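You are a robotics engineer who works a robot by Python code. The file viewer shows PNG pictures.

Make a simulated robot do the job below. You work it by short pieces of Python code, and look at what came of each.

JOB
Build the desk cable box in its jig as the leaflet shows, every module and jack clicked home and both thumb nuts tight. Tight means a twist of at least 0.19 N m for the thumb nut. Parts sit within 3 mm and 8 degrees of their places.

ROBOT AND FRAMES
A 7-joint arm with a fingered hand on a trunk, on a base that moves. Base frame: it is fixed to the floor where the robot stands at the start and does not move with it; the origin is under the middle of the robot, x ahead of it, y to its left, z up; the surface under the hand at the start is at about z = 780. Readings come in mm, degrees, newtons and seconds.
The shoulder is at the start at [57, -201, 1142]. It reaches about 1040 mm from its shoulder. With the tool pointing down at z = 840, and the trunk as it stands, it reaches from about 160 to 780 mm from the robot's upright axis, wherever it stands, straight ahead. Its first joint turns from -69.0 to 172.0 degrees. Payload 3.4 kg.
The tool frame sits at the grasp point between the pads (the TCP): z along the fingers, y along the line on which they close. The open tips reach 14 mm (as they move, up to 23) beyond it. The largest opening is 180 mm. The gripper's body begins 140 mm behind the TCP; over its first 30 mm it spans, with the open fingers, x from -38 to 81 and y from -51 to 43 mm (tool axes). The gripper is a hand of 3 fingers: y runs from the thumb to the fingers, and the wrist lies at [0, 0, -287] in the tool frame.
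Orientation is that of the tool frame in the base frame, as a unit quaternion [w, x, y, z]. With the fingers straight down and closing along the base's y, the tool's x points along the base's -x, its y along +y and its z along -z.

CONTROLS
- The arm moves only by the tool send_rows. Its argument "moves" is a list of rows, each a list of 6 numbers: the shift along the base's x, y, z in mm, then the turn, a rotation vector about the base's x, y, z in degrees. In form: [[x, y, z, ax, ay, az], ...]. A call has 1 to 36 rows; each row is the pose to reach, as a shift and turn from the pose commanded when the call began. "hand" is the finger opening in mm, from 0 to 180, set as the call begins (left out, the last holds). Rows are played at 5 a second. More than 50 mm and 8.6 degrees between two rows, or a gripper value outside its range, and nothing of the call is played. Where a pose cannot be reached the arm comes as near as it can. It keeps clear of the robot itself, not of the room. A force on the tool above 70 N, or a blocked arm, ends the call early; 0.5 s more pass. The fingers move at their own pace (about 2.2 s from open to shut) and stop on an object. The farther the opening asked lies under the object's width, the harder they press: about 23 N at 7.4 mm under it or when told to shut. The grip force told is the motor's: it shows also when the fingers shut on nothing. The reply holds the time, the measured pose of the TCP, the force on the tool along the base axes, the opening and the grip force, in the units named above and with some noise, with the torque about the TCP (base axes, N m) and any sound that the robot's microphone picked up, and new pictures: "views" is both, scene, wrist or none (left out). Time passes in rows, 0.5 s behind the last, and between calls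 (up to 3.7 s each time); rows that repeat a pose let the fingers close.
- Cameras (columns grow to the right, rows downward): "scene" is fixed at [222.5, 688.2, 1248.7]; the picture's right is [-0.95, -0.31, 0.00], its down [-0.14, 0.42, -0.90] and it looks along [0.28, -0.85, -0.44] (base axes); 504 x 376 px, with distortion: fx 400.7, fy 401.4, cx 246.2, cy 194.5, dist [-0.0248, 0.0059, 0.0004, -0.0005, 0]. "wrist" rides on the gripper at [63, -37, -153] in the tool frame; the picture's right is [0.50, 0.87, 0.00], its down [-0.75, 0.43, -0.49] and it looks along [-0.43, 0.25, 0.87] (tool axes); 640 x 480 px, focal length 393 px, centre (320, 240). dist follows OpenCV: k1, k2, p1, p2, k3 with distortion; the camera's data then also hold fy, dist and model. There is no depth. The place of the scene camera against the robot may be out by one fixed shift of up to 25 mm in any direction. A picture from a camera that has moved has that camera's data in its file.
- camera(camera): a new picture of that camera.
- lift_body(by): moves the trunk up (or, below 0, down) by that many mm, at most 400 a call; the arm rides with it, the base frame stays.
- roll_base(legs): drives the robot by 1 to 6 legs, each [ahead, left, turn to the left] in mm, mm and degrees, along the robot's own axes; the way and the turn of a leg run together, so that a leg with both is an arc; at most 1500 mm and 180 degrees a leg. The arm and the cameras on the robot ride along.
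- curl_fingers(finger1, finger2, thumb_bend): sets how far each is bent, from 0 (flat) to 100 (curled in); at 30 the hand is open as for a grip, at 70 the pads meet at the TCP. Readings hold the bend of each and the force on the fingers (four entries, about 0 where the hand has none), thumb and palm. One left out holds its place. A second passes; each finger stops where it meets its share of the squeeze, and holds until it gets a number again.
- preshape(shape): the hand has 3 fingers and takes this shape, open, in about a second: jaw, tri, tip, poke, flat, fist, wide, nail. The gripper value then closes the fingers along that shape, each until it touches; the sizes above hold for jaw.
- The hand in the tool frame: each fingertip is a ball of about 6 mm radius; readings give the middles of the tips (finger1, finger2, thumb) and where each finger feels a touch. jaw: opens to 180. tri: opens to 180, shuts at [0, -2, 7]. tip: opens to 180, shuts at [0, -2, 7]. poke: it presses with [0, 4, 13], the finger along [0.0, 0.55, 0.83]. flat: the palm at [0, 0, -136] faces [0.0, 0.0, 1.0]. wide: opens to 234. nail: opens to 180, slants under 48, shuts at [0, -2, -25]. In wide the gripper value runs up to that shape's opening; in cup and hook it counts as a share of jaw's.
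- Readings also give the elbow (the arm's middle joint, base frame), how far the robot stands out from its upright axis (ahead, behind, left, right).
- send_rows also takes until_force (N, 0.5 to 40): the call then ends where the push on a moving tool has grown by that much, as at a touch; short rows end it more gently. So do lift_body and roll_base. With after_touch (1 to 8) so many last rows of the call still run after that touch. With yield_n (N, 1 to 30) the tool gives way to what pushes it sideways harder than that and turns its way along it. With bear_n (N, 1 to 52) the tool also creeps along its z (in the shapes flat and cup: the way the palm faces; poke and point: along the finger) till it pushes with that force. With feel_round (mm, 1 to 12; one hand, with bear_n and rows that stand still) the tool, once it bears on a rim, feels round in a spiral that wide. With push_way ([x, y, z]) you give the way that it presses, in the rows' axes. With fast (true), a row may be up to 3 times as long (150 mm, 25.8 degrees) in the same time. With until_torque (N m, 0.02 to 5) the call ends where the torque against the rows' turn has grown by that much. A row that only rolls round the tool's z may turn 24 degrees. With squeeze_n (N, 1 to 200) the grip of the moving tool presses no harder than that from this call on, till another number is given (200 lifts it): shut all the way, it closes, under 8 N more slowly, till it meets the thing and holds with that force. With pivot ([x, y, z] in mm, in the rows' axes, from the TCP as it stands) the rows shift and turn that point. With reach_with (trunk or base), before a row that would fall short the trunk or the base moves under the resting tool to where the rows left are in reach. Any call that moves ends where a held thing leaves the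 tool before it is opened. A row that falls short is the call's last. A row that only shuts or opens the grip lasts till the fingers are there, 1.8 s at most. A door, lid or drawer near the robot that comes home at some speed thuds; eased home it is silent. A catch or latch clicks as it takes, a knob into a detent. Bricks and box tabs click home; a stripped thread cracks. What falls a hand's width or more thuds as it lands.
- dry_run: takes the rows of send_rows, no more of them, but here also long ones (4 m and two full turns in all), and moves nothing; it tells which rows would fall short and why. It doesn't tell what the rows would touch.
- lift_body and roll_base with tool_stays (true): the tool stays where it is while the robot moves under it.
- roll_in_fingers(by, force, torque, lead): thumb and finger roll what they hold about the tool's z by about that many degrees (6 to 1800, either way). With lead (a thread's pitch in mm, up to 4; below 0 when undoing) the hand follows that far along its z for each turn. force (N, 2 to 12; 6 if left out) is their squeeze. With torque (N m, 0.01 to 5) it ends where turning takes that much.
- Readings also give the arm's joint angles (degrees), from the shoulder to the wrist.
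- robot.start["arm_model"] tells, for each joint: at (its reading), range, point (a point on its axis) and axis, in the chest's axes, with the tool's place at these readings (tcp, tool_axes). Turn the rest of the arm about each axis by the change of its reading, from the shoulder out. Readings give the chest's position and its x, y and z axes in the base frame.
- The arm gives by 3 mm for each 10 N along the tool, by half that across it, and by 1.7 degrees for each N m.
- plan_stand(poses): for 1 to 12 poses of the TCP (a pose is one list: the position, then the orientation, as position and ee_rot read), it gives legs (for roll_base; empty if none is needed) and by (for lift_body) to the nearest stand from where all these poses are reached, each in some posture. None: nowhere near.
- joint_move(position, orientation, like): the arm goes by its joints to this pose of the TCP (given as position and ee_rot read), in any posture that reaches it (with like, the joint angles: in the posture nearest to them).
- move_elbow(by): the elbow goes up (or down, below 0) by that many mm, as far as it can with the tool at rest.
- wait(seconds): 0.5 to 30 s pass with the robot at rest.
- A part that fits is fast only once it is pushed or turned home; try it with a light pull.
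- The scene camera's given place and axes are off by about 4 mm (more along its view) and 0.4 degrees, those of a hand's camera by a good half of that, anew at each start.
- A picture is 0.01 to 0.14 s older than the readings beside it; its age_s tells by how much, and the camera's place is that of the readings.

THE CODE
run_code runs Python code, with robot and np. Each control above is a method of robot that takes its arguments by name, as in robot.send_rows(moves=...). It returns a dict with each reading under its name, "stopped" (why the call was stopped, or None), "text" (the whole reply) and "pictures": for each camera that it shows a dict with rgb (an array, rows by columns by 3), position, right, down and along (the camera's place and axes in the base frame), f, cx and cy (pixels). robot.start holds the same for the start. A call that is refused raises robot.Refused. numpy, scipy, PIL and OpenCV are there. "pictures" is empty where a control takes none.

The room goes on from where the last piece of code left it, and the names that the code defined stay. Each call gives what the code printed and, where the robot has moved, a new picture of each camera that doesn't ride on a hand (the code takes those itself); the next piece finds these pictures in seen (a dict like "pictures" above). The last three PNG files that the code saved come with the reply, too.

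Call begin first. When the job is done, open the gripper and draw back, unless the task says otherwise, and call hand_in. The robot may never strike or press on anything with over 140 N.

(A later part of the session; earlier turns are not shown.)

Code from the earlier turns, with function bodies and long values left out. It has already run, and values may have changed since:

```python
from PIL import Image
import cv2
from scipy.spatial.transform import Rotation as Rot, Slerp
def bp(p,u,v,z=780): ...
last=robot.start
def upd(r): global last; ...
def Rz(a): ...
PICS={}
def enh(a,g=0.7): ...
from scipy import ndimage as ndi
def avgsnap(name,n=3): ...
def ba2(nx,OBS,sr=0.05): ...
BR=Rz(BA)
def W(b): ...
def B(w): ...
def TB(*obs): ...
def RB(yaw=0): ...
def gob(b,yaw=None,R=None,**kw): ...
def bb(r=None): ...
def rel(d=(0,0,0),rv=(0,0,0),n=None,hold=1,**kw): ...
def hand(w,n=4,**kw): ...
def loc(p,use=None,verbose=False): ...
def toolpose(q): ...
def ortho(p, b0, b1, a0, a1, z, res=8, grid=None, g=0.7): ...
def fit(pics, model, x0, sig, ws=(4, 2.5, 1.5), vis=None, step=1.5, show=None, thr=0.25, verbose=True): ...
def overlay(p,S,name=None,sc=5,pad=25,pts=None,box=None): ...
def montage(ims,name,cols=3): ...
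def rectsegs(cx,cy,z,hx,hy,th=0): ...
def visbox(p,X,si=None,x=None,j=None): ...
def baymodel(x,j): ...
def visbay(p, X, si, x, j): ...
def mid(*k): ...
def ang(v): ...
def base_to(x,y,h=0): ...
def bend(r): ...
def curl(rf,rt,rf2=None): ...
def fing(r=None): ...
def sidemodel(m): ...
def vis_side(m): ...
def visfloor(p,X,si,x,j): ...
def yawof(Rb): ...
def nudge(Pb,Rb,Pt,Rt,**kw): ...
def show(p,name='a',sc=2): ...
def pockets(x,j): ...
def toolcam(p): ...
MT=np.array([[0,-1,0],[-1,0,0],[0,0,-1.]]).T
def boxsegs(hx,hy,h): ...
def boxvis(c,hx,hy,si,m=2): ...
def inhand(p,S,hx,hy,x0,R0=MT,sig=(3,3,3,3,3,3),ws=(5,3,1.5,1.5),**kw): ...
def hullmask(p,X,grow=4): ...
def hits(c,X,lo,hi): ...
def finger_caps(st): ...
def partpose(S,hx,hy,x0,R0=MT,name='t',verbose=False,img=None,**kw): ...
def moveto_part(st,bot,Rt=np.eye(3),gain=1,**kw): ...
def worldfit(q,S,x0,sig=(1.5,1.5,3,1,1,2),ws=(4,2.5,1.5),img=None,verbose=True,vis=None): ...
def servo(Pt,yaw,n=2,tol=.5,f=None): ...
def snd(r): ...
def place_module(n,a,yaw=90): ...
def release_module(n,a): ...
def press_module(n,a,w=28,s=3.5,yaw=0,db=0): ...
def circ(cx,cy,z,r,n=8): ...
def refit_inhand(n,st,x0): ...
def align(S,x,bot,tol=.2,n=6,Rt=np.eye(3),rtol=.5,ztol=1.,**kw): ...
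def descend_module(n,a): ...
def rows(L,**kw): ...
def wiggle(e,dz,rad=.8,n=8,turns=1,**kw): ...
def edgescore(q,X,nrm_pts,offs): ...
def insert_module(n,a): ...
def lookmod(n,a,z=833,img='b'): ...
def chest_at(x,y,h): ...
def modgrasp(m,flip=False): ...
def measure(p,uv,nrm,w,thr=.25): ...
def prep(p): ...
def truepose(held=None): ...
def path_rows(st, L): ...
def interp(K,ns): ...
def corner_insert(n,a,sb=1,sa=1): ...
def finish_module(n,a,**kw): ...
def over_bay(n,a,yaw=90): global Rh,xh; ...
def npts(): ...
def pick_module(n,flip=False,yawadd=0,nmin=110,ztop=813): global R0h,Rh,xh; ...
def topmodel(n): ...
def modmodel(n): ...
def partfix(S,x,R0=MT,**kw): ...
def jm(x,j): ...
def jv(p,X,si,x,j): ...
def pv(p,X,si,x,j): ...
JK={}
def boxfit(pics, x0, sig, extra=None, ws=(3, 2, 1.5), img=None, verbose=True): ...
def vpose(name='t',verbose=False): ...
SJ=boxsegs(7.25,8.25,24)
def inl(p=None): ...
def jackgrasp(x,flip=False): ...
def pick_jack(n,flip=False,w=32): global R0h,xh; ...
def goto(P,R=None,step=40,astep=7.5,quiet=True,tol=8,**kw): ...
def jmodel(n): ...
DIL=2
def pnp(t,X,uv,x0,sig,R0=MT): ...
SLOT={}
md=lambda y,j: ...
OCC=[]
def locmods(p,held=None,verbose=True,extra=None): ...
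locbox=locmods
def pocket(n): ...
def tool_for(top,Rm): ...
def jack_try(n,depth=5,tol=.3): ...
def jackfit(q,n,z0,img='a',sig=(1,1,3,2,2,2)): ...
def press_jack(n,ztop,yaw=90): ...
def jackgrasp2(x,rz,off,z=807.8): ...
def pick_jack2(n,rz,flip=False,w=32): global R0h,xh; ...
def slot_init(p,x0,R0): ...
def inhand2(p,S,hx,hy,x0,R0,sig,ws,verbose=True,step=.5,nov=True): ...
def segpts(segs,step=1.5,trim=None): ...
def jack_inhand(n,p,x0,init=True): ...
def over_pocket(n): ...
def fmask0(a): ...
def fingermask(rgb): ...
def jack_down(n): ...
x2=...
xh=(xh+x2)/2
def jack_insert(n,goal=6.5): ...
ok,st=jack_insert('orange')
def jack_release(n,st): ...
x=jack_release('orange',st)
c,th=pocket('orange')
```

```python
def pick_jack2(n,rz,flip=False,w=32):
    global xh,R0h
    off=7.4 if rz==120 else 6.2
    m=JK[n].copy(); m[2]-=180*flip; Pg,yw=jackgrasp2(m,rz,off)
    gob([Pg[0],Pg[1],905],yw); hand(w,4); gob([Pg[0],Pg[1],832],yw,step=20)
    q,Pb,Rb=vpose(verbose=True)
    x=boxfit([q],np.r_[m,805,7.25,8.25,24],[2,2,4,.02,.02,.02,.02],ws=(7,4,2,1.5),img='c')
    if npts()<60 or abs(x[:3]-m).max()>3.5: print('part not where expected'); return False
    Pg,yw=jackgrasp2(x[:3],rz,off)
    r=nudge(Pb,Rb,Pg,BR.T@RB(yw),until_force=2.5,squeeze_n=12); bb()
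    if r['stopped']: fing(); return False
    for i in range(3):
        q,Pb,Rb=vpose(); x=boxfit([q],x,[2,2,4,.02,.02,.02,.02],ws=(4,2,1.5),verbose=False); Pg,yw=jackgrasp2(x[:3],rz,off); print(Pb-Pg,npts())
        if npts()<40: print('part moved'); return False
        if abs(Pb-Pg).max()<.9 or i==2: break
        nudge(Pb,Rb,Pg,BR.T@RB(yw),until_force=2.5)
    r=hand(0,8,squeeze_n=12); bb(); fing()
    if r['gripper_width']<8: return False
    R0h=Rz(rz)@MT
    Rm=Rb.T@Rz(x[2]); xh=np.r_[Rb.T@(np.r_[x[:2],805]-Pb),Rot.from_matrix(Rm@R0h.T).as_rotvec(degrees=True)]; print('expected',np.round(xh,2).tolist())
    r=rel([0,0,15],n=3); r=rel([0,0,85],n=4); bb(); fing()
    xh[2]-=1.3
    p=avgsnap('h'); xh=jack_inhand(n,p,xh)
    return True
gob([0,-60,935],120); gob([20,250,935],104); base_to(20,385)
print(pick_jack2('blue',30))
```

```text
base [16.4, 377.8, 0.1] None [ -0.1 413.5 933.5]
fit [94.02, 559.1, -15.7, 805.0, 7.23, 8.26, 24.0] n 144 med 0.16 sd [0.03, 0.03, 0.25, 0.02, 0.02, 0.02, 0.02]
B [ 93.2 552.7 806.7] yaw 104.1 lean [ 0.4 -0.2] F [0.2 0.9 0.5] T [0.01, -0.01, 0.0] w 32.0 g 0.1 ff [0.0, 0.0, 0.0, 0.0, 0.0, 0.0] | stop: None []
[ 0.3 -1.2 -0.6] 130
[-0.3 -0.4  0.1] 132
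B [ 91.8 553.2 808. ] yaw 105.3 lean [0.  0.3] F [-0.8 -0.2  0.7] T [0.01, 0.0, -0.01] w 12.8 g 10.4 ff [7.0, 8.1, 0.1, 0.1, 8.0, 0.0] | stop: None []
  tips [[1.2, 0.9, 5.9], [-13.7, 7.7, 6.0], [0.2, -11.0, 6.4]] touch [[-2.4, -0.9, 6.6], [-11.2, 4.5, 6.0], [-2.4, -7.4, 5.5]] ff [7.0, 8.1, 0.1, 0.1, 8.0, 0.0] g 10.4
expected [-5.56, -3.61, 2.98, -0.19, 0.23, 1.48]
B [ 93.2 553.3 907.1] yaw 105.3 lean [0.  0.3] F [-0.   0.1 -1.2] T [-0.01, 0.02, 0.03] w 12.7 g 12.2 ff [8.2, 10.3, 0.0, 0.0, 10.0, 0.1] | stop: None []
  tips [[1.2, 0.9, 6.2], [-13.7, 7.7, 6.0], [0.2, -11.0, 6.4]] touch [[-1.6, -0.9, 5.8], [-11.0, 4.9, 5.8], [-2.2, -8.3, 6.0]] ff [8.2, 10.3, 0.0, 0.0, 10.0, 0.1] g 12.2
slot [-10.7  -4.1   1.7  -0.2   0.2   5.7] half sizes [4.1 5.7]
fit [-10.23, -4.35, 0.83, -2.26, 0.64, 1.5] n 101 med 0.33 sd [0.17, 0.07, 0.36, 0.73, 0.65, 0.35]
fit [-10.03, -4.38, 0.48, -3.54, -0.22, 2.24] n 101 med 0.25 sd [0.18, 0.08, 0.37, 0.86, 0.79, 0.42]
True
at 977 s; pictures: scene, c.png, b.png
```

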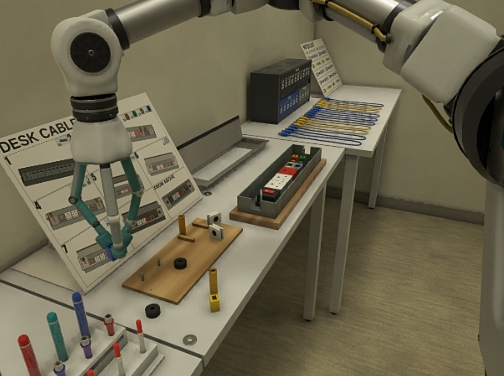

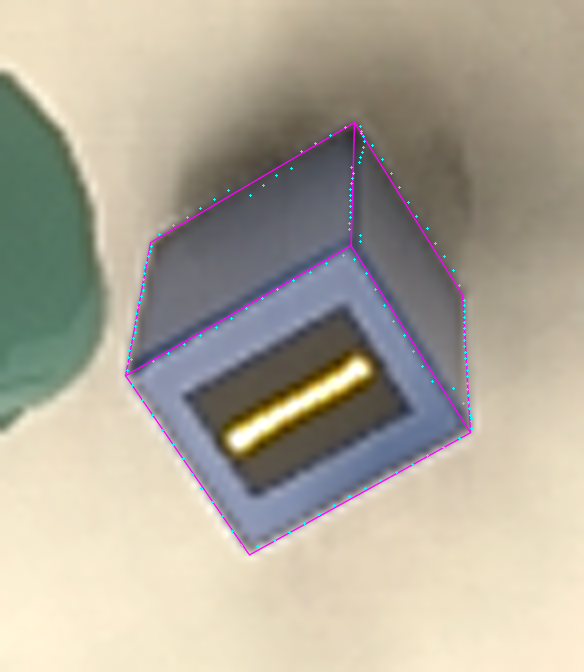

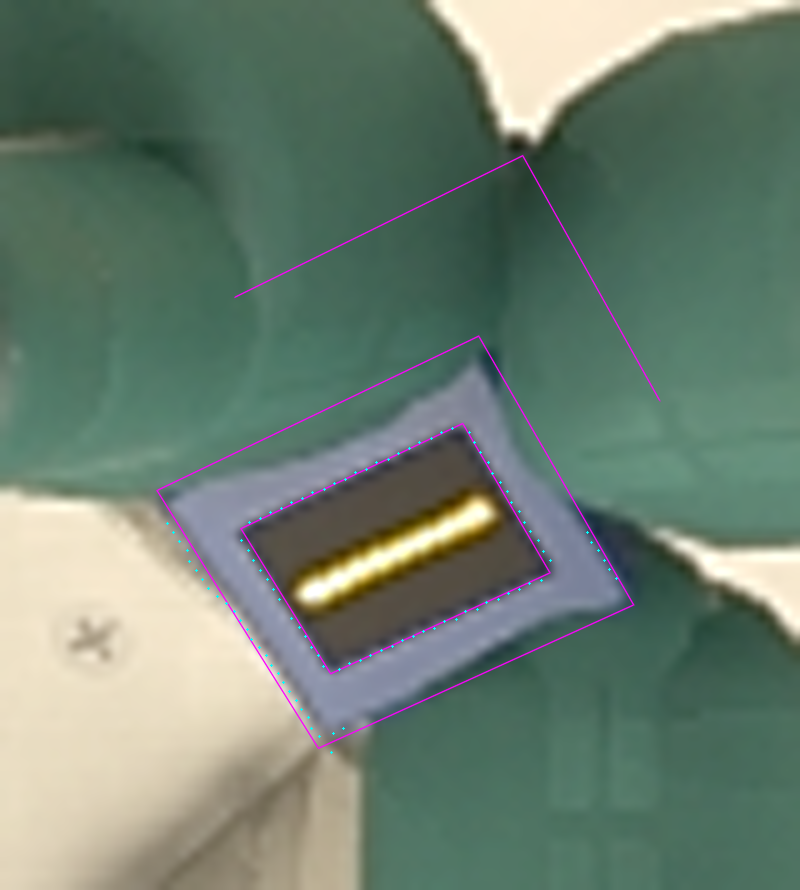

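```python
import inspect
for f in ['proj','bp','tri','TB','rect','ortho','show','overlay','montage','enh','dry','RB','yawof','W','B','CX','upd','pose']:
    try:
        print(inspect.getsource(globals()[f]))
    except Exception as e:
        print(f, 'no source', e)
print(xh,SLOT,SJ.shape, OCC)
p=avgsnap('h')
Image.fromarray(np.clip(p['rgb'],0,255).astype(np.uint8)).save('a.png')
```

```text
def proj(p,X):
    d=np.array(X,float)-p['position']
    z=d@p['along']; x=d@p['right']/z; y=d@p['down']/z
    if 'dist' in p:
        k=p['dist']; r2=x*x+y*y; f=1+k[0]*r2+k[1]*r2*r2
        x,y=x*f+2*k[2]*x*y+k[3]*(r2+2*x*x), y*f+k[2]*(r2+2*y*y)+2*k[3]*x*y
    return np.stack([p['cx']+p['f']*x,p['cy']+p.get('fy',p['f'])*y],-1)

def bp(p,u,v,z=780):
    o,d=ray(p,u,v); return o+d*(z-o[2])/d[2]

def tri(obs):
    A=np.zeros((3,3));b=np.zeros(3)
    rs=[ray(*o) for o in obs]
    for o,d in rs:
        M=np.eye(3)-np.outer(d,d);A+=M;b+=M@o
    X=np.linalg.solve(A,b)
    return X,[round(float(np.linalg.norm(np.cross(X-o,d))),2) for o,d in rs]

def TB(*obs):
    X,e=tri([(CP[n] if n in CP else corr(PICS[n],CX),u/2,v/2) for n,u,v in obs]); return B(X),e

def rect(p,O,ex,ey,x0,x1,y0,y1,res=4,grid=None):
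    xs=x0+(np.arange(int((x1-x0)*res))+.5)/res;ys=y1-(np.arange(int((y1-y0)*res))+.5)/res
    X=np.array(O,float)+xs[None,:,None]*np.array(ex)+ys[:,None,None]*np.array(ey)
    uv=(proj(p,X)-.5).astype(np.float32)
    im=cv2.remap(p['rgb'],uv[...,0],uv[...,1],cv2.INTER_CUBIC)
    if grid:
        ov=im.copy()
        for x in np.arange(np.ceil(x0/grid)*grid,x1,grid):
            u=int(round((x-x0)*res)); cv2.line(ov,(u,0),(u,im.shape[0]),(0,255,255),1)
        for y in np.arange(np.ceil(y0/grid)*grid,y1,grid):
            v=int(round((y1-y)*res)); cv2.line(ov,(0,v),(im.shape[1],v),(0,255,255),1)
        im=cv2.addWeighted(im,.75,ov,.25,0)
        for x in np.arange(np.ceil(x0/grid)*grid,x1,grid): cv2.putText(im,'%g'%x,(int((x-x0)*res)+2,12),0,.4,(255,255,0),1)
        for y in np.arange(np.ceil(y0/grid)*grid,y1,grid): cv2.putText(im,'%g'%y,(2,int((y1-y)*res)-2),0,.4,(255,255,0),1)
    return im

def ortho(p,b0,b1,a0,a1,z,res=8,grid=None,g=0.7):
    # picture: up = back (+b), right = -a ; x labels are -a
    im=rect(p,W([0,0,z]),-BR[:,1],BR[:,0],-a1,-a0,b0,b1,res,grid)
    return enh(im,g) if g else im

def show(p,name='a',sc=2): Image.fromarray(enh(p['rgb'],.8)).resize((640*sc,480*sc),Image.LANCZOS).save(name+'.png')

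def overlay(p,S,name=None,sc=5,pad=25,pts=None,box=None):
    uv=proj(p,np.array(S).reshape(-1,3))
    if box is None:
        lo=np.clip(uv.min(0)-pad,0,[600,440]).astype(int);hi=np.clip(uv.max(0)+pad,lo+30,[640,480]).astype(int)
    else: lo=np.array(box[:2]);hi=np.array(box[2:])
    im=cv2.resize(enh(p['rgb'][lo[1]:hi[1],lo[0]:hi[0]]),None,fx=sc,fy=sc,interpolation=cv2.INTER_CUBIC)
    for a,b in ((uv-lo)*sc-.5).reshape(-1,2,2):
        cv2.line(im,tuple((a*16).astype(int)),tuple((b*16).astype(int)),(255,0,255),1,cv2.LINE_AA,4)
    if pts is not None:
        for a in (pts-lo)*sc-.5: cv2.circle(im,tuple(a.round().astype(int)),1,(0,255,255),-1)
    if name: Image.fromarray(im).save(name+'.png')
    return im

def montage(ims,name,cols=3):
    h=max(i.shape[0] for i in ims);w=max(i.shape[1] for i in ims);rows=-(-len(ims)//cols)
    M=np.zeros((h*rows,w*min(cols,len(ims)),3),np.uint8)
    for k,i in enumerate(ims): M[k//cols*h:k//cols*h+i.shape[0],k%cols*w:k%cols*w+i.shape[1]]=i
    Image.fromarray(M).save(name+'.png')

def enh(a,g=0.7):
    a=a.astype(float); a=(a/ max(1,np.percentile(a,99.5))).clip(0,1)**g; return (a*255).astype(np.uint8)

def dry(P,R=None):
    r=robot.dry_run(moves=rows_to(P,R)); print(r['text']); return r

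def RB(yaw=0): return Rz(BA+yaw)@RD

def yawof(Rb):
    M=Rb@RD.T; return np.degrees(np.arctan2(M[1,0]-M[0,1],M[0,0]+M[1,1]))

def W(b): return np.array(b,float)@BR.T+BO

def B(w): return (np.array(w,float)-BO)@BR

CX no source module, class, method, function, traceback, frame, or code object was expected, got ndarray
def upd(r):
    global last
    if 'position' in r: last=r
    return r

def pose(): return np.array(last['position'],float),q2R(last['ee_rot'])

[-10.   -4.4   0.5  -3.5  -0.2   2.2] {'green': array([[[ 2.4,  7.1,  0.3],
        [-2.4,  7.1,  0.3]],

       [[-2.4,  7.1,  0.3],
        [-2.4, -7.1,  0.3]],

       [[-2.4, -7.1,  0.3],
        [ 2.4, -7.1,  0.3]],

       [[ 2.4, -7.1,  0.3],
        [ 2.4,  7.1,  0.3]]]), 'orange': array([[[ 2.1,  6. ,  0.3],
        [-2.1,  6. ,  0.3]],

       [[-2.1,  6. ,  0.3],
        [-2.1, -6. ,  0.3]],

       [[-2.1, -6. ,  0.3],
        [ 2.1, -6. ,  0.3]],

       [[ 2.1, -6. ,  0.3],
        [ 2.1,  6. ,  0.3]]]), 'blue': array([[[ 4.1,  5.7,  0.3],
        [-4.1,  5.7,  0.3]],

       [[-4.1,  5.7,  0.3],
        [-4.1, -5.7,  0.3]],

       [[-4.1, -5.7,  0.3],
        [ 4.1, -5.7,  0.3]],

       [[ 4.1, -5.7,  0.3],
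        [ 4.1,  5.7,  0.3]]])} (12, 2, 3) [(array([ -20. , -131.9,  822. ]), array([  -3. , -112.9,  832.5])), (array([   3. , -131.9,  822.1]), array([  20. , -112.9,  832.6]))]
at 978 s; pictures: scene, a.png
```

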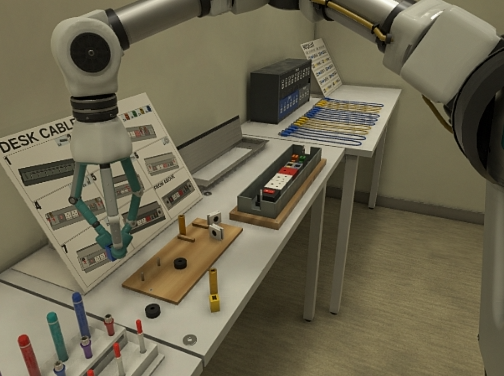

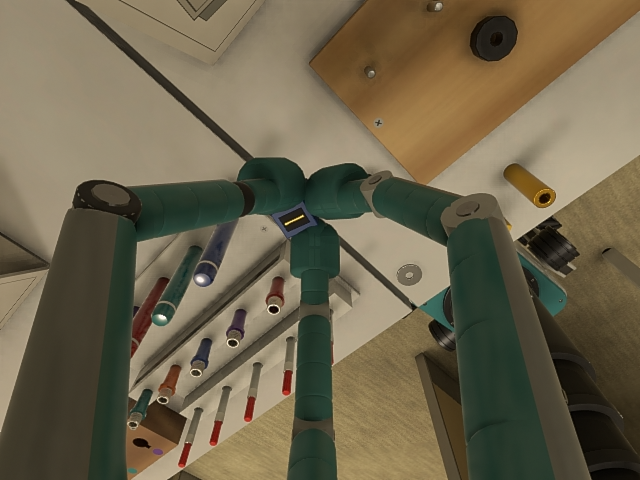

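```python
p=PICS['h']
Image.fromarray(cv2.resize(enh(p['rgb'][185:255,255:335],.6),None,fx=12,fy=12,interpolation=cv2.INTER_CUBIC)).save('a.png')
print(SJ)
```

```text
[[[  7.2   8.2   0. ]
  [ -7.2   8.2   0. ]]

 [[ -7.2   8.2   0. ]
  [ -7.2  -8.2   0. ]]

 [[ -7.2  -8.2   0. ]
  [  7.2  -8.2   0. ]]

 [[  7.2  -8.2   0. ]
  [  7.2   8.2   0. ]]

 [[  7.2   8.2 -24. ]
  [ -7.2   8.2 -24. ]]

 [[ -7.2   8.2 -24. ]
  [ -7.2  -8.2 -24. ]]

 [[ -7.2  -8.2 -24. ]
  [  7.2  -8.2 -24. ]]

 [[  7.2  -8.2 -24. ]
  [  7.2   8.2 -24. ]]

 [[  7.2   8.2   0. ]
  [  7.2   8.2 -24. ]]

 [[ -7.2   8.2   0. ]
  [ -7.2   8.2 -24. ]]

 [[ -7.2  -8.2   0. ]
  [ -7.2  -8.2 -24. ]]

 [[  7.2  -8.2   0. ]
  [  7.2  -8.2 -24. ]]]
at 978 s; pictures: a.png
```

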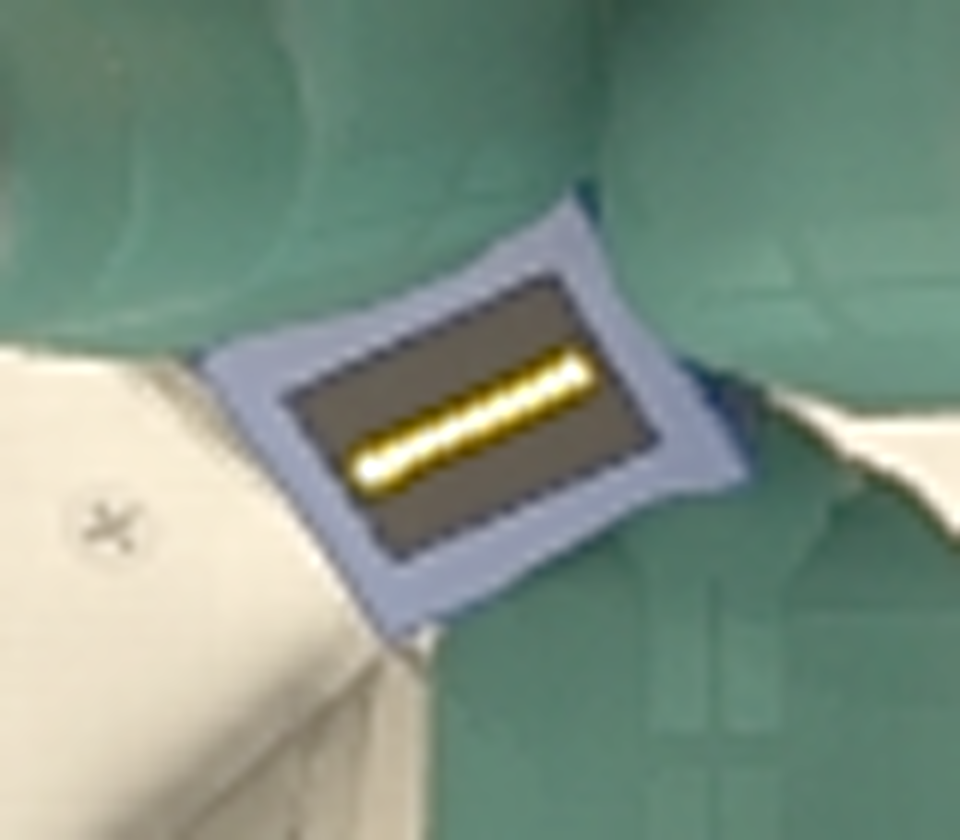

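```python
p=PICS['h']; t=toolcam(p)
cs=np.array([(572,192),(193,365),(393,648),(752,478)])/12+[255,185]
sl=np.array([(553,270),(278,400),(398,565),(663,438)])/12+[255,185]
for z in (0,1,2,3):
    P=np.array([bp(t,u,v,z) for u,v in cs]); Q=np.array([bp(t,u,v,z-.3) for u,v in sl])
    print(z,P.mean(0),np.linalg.norm(P-np.roll(P,1,0),axis=1).round(2).tolist(),Q.mean(0),np.linalg.norm(Q-np.roll(Q,1,0),axis=1).round(2).tolist())
    d=P[0]-P[1]+P[3]-P[2]; print(np.degrees(np.arctan2(d[1],d[0])))
print((R0h)[:,1], last['fingertips'])
SLOT['blue']=rectsegs(0,0,.3,4.0,6.0)
x=np.array([-10,-4.4,1.5,0,0,2.2])
x=inhand2(p,jmodel('blue'),7.25,8.25,x,R0h,(1,1,.7,1,1,2),(2,1.5,1.2)); Image.fromarray(inhand.im).save('b.png')
```

```text
0 [-10.   -4.3   0. ] [13.39, 15.84, 13.91, 15.63] [-9.8 -4.6 -0.3] [7.94, 11.63, 8.13, 11.46]
32.949641147824984
1 [-10.5  -4.1   1. ] [13.48, 15.94, 13.99, 15.73] [-10.3  -4.4   0.7] [7.99, 11.71, 8.18, 11.53]
32.94964114782498
2 [-11.   -3.9   2. ] [13.56, 16.04, 14.08, 15.82] [-10.7  -4.2   1.7] [8.04, 11.78, 8.24, 11.61]
32.94964114782496
3 [-11.4  -3.7   3. ] [13.65, 16.14, 14.17, 15.92] [-11.2  -4.    2.7] [8.09, 11.86, 8.29, 11.68]
32.94964114782496
[-0.9 -0.5  0. ] [[1.4, 1.3, 6.5], [-12.9, 6.8, 6.2], [0.2, -11.0, 6.4]]
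fit [-10.33, -4.42, 1.06, -2.96, 1.05, 0.75] n 101 med 0.18 sd [0.26, 0.11, 0.55, 0.7, 0.61, 0.36]
at 978 s; pictures: b.png
```

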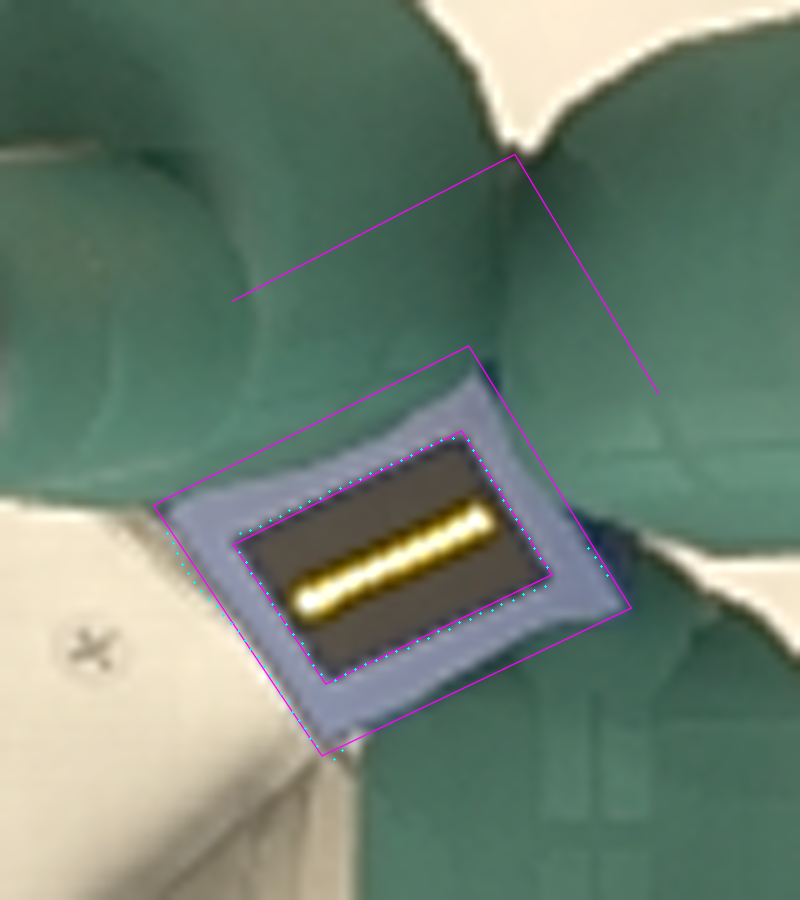

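```python
xh=np.array([-10.6,-4.2,1.6,-1.2,0.3,1.5])
gob([40,553,915],105)
base_to(15,215)
bb(); fing()
st=over_pocket('blue')
```

```text
base [15.0, 224.8, -0.1] None [ 51.8 411.  917.2]
B [ 51.8 411.  917.2] yaw 104.9 lean [-0.1 -0.9] F [-0.   0.3 -0.4] T [-0.03, -0.02, -0.01] w 12.5 g 12.0 ff [7.2, 11.6, 0.0, 0.1, 11.6, 0.1] | stop: None []
  tips [[1.7, 0.0, 6.2], [-12.9, 6.8, 6.2], [0.2, -11.0, 6.4]] touch [[-2.9, -1.9, 5.7], [-11.1, 3.1, 5.4], [-1.4, -7.4, 5.6]] ff [7.2, 11.6, 0.0, 0.1, 11.6, 0.1] g 12.0
[-11.5 -73.6 822.1] [ -9.4 -84.8 892.6] 122.34076843437538
time_s: 984.3
position: [447.2, -103.9, 916.0]
ee_rot: [-0.013, 0.844, -0.536, 0.001]
force: [-0.1, -1.0, 0.6]
torque: [-0.05, 0.02, -0.01]
gripper_width: 12.2
grasp_force: 11.8
shape: jaw
bend: [72.0, 67.0, 67.0]
finger forces: [6.9, 11.4, 0.1, 0.0, 11.4, 0.0]
fingertips: [[1.7, 0.0, 6.2], [-12.9, 6.8, 6.2], [0.2, -11.0, 6.4]]
touch: [[-1.6, -1.9, 6.5], [-10.8, 3.3, 6.2], [-1.6, -8.4, 5.8]]
joint angles: [-35.4, 106.1, 44.0, 115.2, -78.6, 84.1, 10.4]
elbow: [172.3, -344.5, 1226.7]
joints allow a turn about the tool's z of: [160.0, -180.0]
trunk travel left (down, up): [-256.0, 287.0]
robot x, y, heading: [17.8, 222.7, -0.3]
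stands out: [516.0, 274.0, 257.0, 648.0]
chest position: [54.2, 219.8, 1147.2]
chest axes: [[0.9927, -0.0024, -0.1202], [0.0028, 1.0, 0.003], [0.1202, -0.0033, 0.9927]]
Traceback (most recent call last):
  File "code107", line 5, in <module>
    st=over_pocket('blue')
  File "code97", line 28, in over_pocket
    gob([0,200,915],R=Rt); gob([Pt[0],Pt[1],915],R=Rt); gob(Pt,R=Rt)
    ~~~^^^^^^^^^^^^^^^^^^
  File "code31", line 6, in gob
    return goto(W(b),R,**kw)
  File "code85", line 13, in goto
    if e>tol or er>3: print(r['text']); raise Exception('fell short %.1f mm %.1f deg'%(e,er))
                                        ^^^^^^^^^^^^^^^^^^^^^^^^^^^^^^^^^^^^^^^^^^^^^^^^^^^^^
Exception: fell short 12.7 mm 0.5 deg
at 984 s; pictures: scene
```

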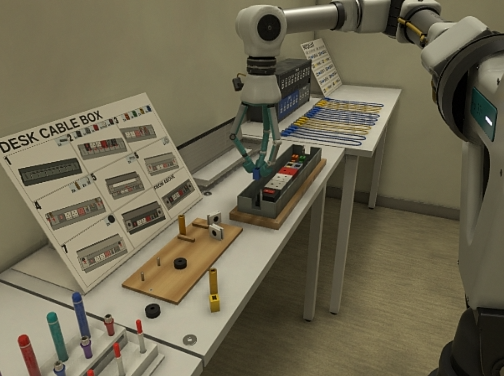

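```python
upd(robot.wait(seconds=1)); bb()
st=over_pocket('blue'); bb(); fing()
```

```text
B [  1.6 185.1 914.3] yaw 121.9 lean [0.6 1.5] F [-0.2 -0.3  0.1] T [0.01, 0.05, -0.01] w 12.2 g 11.7 ff [6.9, 11.4, 0.0, 0.1, 11.4, 0.0] | stop: None []
[-11.5 -73.6 822.1] [ -9.4 -84.8 892.6] 122.34076843437538
loc inliers 689 836 shift [-0.1  0.8  0.6]
top [-12.13, -73.22, 891.62] bot [-12.05, -73.24, 867.62] rot [-0.03, -0.19, 0.64] | tcp [-10.1 -84.5 893.1] read [-11.  -85.2 893.8]
B [-11.  -85.2 893.8] yaw 122.0 lean [0.9 0.8] F [ 0.3 -0.2  0.3] T [0.02, -0.01, 0.03] w 12.5 g 12.3 ff [6.6, 12.0, 0.0, 0.0, 12.1, 0.0] | stop: None []
  tips [[1.7, 0.0, 6.2], [-12.1, 6.5, 5.5], [0.2, -11.0, 6.4]] touch [[-2.0, -1.7, 6.1], [-10.1, 4.3, 5.7], [-1.3, -8.3, 5.6]] ff [6.6, 12.0, 0.0, 0.0, 12.1, 0.0] g 12.3
at 991 s; pictures: scene, a.png
```

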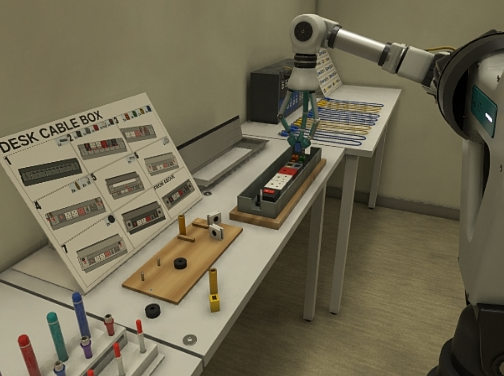

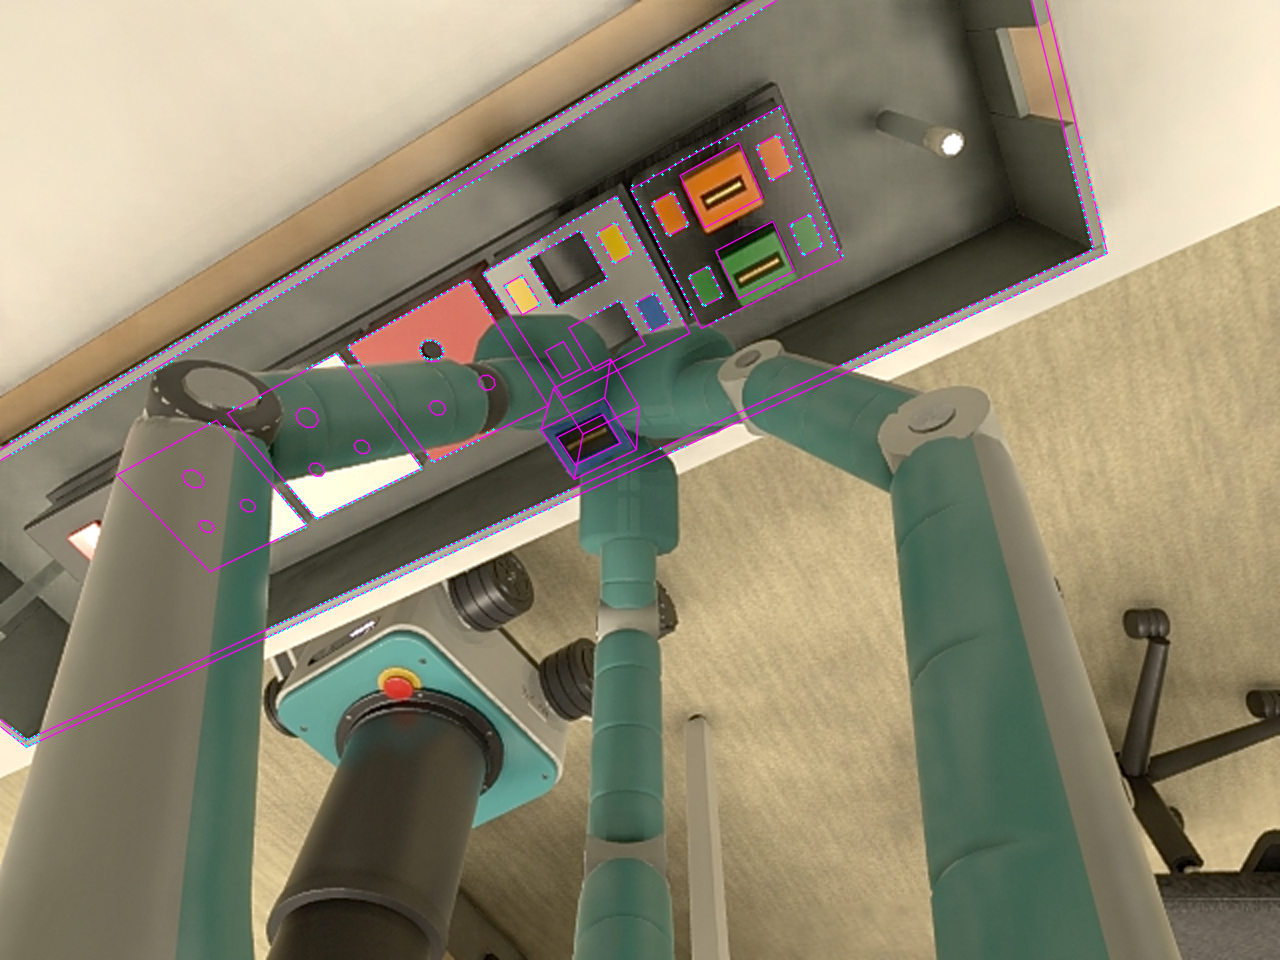

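```python
z=lambda p:cv2.resize(enh(p['rgb'][185:255,255:335],.6),None,fx=8,fy=8,interpolation=cv2.INTER_CUBIC)
montage([z(PICS['h']),z(PICS['t'])],'a',2)
x2=inhand2(PICS['t'],jmodel('blue'),7.25,8.25,xh,R0h,(1,1,.1,.3,.3,2),(2,1.5,1.2)); Image.fromarray(inhand.im).save('b.png')
x1=inhand2(PICS['h'],jmodel('blue'),7.25,8.25,xh,R0h,(1,1,.1,.3,.3,2),(2,1.5,1.2))
```

```text
fit [-10.45, -4.92, 1.56, -1.4, 0.05, 2.49] n 109 med 0.20 sd [0.05, 0.04, 0.1, 0.28, 0.27, 0.33]
fit [-10.58, -4.32, 1.61, -1.53, 0.47, 0.68] n 102 med 0.24 sd [0.06, 0.04, 0.1, 0.29, 0.27, 0.37]
at 991 s; pictures: a.png, b.png
```

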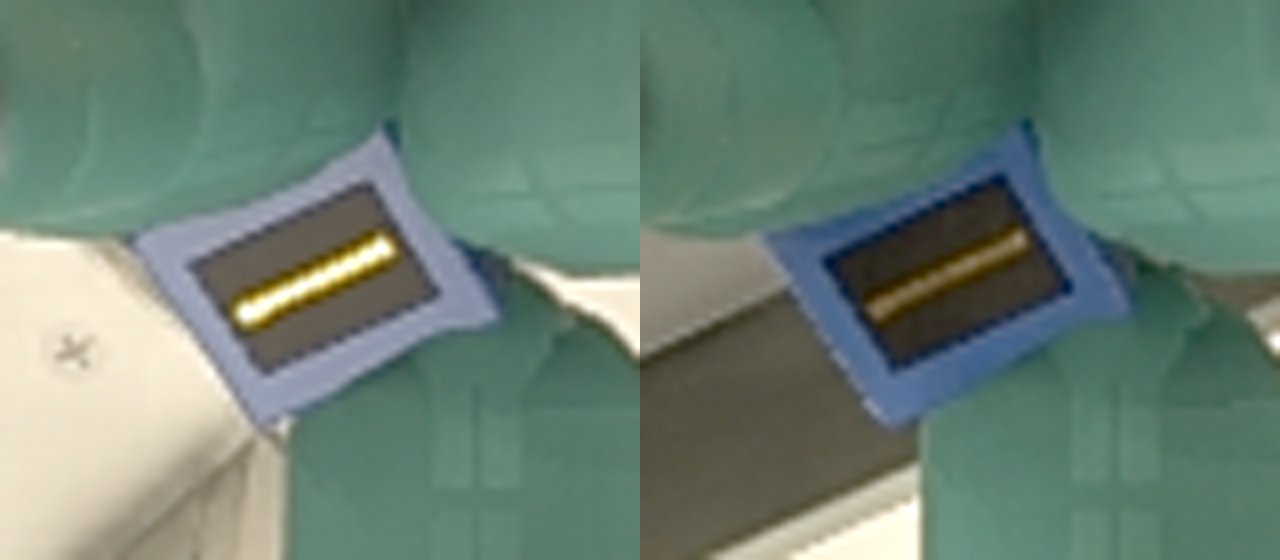

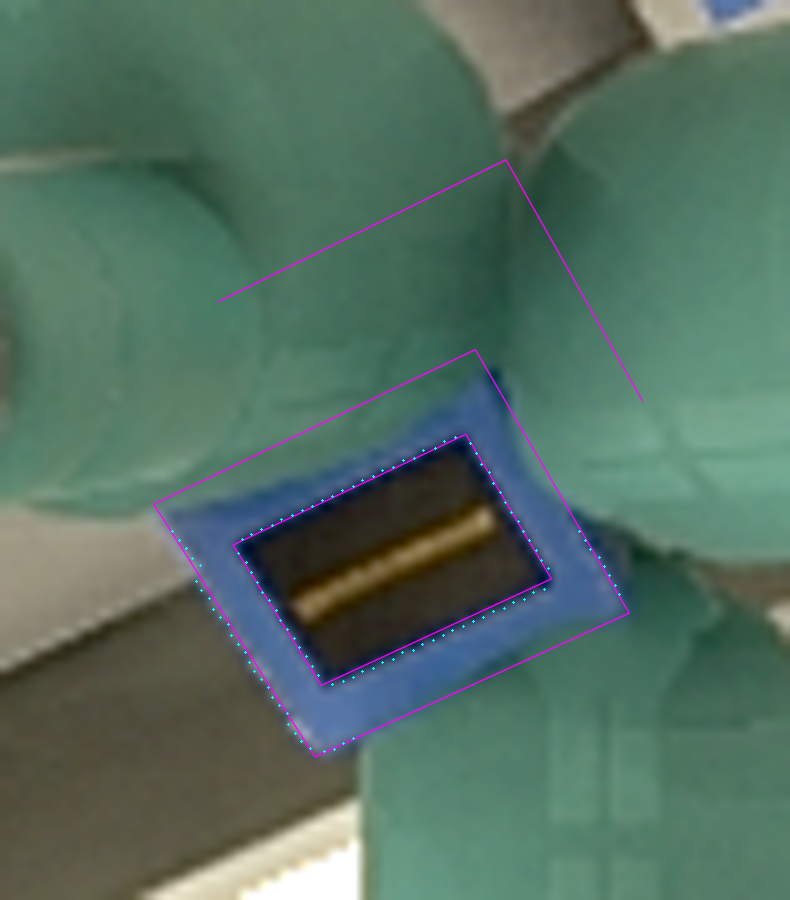

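```python
SLOT['blue']=rectsegs(0,0,.3,4.25,6.0)
xh=inhand2(PICS['t'],jmodel('blue'),7.25,8.25,np.r_[x2[:2],1.6,-1.2,.2,x2[5]],R0h,(1,1,.1,.3,.3,2),(2,1.5,1.2))
ok=jack_down('blue'); print(ok); fing()
xh=inhand2(PICS['t'],jmodel('blue'),7.25,8.25,np.r_[xh[:2],1.6,-1.2,.2,xh[5]],R0h,(1,1,.1,.3,.3,2),(2,1.5,1.2)); Image.fromarray(inhand.im).save('b.png')
show(PICS['t'])
```

```text
fit [-10.52, -4.82, 1.61, -0.96, 0.24, 2.68] n 110 med 0.15 sd [0.05, 0.03, 0.1, 0.28, 0.27, 0.3]
top [-11.55, -72.94, 891.66] bot [-11.4, -72.87, 867.66] rot [0.17, -0.35, -0.55] | tcp [-10.1 -84.4 893.1] read [-10.9 -85.2 893.8]
top [-11.01, -74.25, 866.46] bot [-10.92, -74.27, 842.46] rot [-0.06, -0.22, 0.85] | tcp [ -9.2 -85.7 868. ] read [ -9.4 -86.3 867.7]
top [-11.4, -73.02, 858.91] bot [-11.49, -73.11, 834.91] rot [-0.21, 0.23, 0.84] | tcp [ -9.6 -84.5 860.4] read [ -8.3 -85.3 860.1]
top [-11.11, -72.88, 851.44] bot [-11.02, -72.87, 827.44] rot [0.03, -0.22, 0.84] | tcp [ -9.3 -84.3 852.9] read [-10.3 -83.2 852.6]
True
  tips [[1.7, 0.0, 6.2], [-12.1, 6.5, 5.5], [0.2, -11.0, 6.4]] touch [[-2.1, -2.8, 6.2], [-9.8, 4.9, 6.1], [-1.7, -8.0, 6.0]] ff [6.2, 11.9, 0.1, 0.1, 12.2, 0.0] g 11.9
fit [-10.54, -4.85, 1.66, -1.15, 0.63, 2.38] n 110 med 0.10 sd [0.05, 0.03, 0.1, 0.27, 0.26, 0.28]
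at 996 s; pictures: scene, b.png, a.png
```

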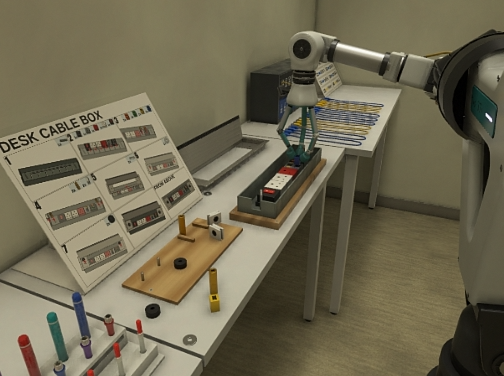

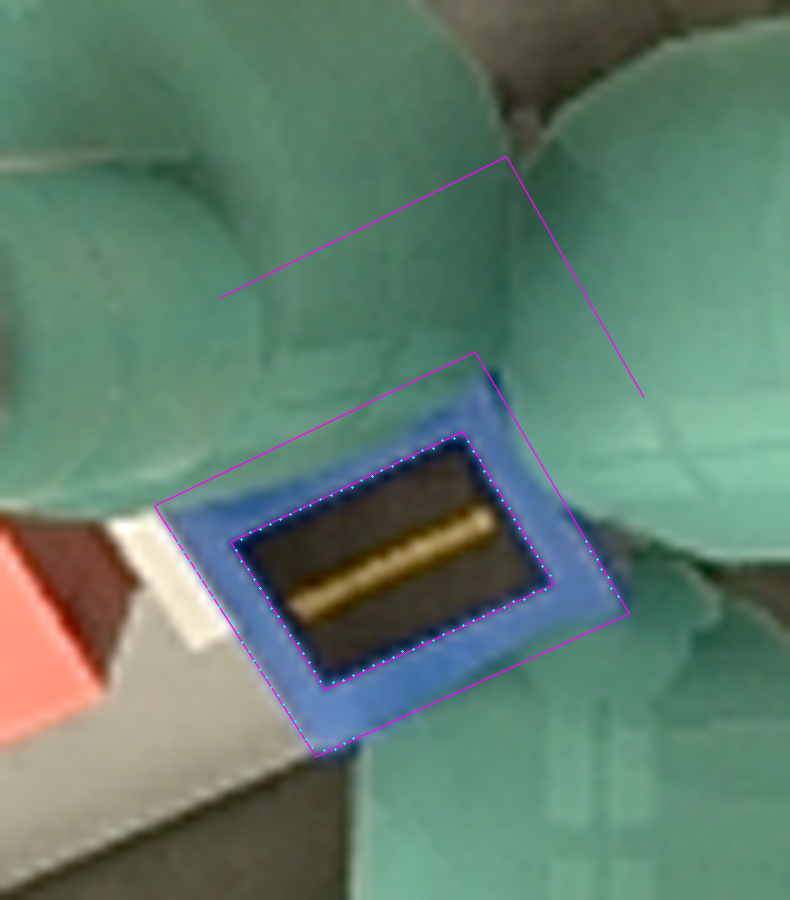

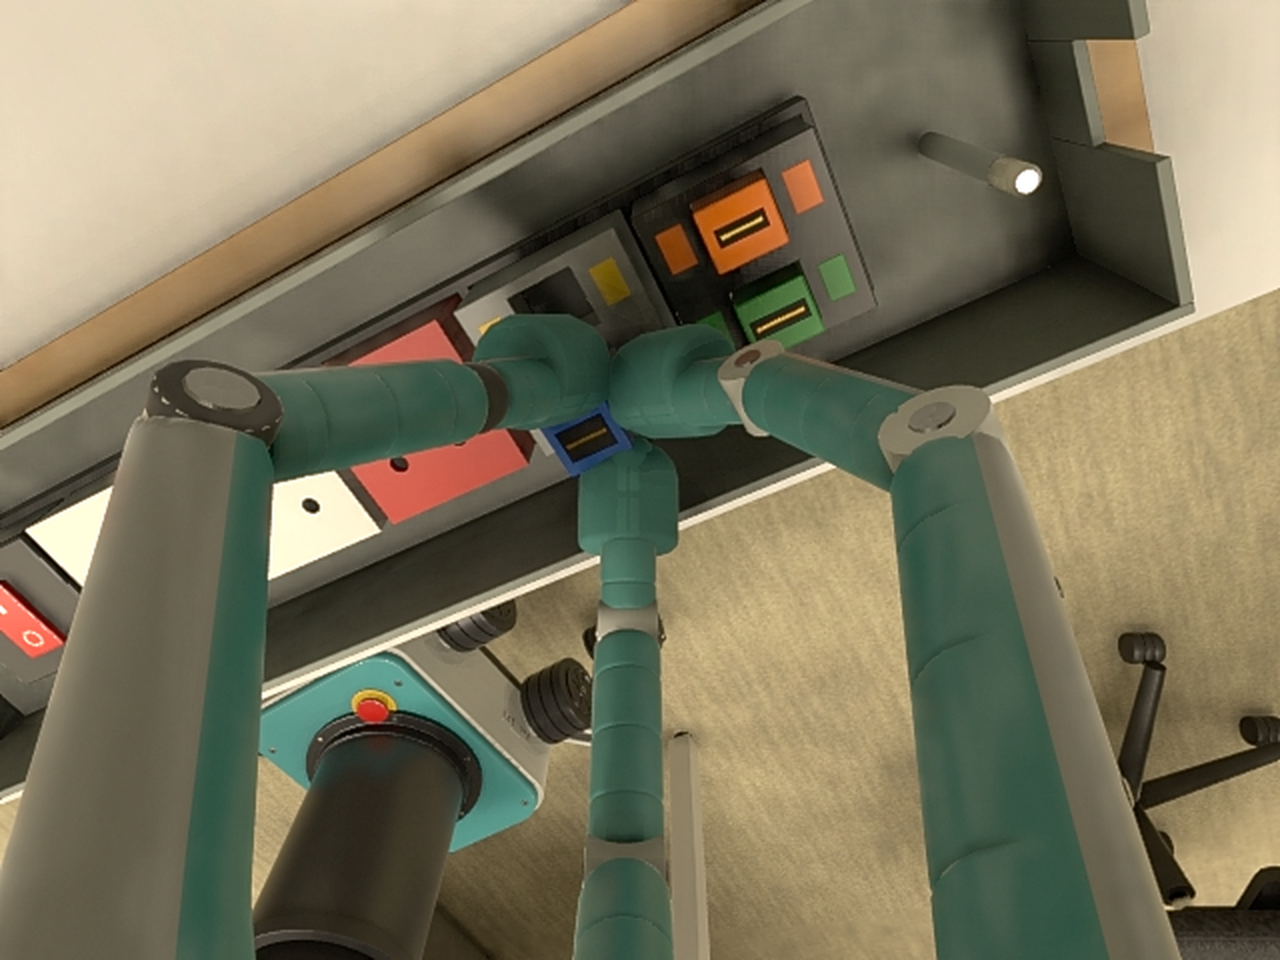

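```python
ok,st=jack_insert('blue'); print(ok)
```

```text
top [-11.16, -72.86, 851.37] bot [-11.05, -73.03, 827.37] rot [-0.39, -0.26, 1.13] | tcp [ -9.4 -84.4 852.9] read [-10.4 -83.2 852.6]
top [-11.32, -73.43, 847.63] bot [-11.25, -73.59, 823.63] rot [-0.39, -0.18, 1.15] | tcp [ -9.6 -84.9 849.2] read [ -9.4 -85.9 849.5]
B [-11.6 -85.8 845.7] yaw 123.5 lean [0.8 0.9] F [ 0.7  0.4 -0.3] T [0.01, -0.03, -0.02] w 12.6 g 11.9 ff [6.0, 12.0, 0.0, 0.0, 12.6, 0.1] | stop: stopped in row 11: the force on the tool changed by as much as was asked; the commanded pose now lies on the row's line, as far along as the tool got []
top [-11.36, -73.23, 843.73] bot [-11.29, -73.39, 819.73] rot [-0.38, -0.15, 1.13] | tcp [ -9.6 -84.7 845.3] read [-10.2 -84.4 845.4]
mean F [-0.5, -0.11, 0.35]
B [-10.4 -84.6 843.7] yaw 123.7 lean [0.6 0.7] F [-0.9 -0.3  0.7] T [-0.02, 0.04, -0.01] w 12.6 g 11.3 ff [6.2, 12.6, 0.0, 0.1, 11.9, 0.0] | stop: None []
top [-11.35, -72.84, 842.07] bot [-11.3, -73.01, 818.07] rot [-0.4, -0.12, 1.16] | tcp [ -9.6 -84.3 843.6] read [-10.3 -84.4 843.7]
mean F [-0.79, 0.21, 0.86]
fit [-10.76, -4.92, 1.85, -1.31, 0.72, 2.15] n 118 med 0.07 sd [0.16, 0.07, 0.34, 0.4, 0.4, 0.28]
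B [-10.9 -85.8 842.1] yaw 123.5 lean [0.7 0.9] F [-0.3 -0.   3.3] T [0.08, 0.02, 0.03] w 13.2 g 12.5 ff [5.9, 12.8, 0.1, 0.1, 12.9, 0.0] | stop: None []
  tips [[1.7, 0.0, 6.2], [-12.3, 6.9, 6.1], [0.2, -11.0, 6.4]] touch [[-2.4, -1.9, 6.4], [-9.9, 3.3, 6.2], [-2.9, -9.7, 5.8]] ff [5.9, 12.8, 0.1, 0.1, 12.9, 0.0] g 12.5
top [-11.85, -73.87, 840.42] bot [-11.75, -74.03, 816.42] rot [-0.39, -0.25, 1.16] | tcp [-10.1 -85.4 842. ] read [-10.9 -85.9 842. ]
True
at 1005 s; pictures: scene, b.png
```

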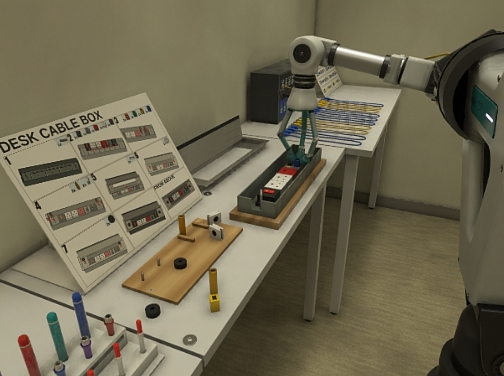

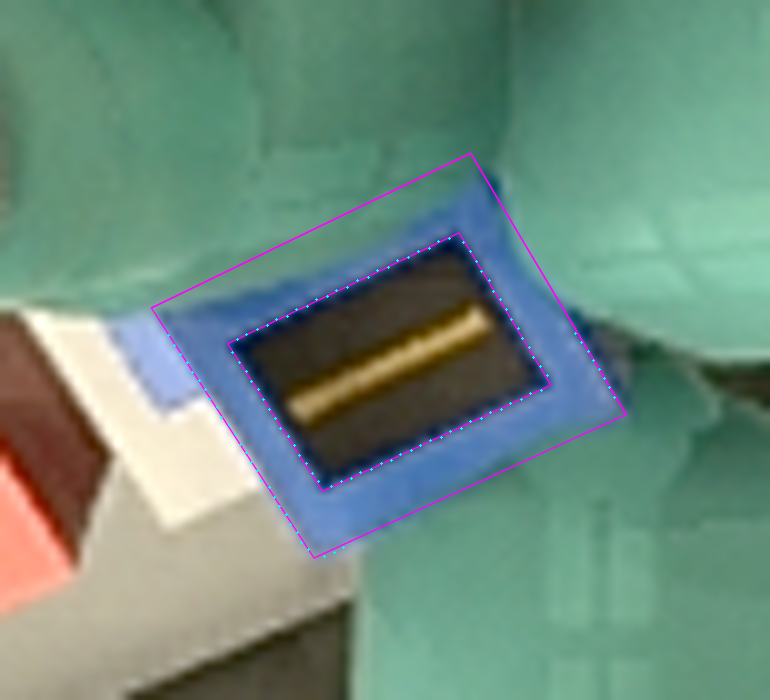

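```python
S=jmodel('blue')
x2=inhand2(PICS['t'],np.concatenate([S[:4],S[:4],S[:4],S[12:]]),7.25,8.25,xh,R0h,(1,1,.5,.5,.5,2),(2.5,1.5,1.2)); Image.fromarray(inhand.im).save('b.png')
print(x2-xh)
if abs(x2[:2]-xh[:2]).max()<.8:
    x=jack_release('blue',st); print(x)
```

```text
fit [-10.58, -5.4, 1.18, -0.87, -0.03, 2.1] n 118 med 0.08 sd [0.16, 0.07, 0.34, 0.4, 0.41, 0.28]
[-0.  -0.5 -0.5  0.3 -0.7 -0.3]
B [-10.  -85.4 840.9] yaw 123.5 lean [0.7 0.8] F [0.  0.5 0.3] T [0.04, -0.01, -0.03] w 9.4 g 0.0 ff [0.0, 0.1, 0.0, 0.1, 0.0, 0.0] | stop: None []
  tips [[6.9, 3.7, 6.7], [-18.0, 10.2, 6.8], [-0.5, -18.8, 7.3]] touch None ff [0.0, 0.1, 0.0, 0.1, 0.0, 0.0] g 0.0
loc inliers 761 858 shift [ 0.1  0.2 -0.8]
fit [-11.25, -73.56, 841.36, 0.34, 0.92, 1.53] n 84 med 0.08 sd [0.32, 0.24, 0.93, 1.06, 0.96, 0.37]
[-11.3 -73.6 841.4   0.3   0.9   1.5]
at 1010 s; pictures: scene, b.png, c.png
```

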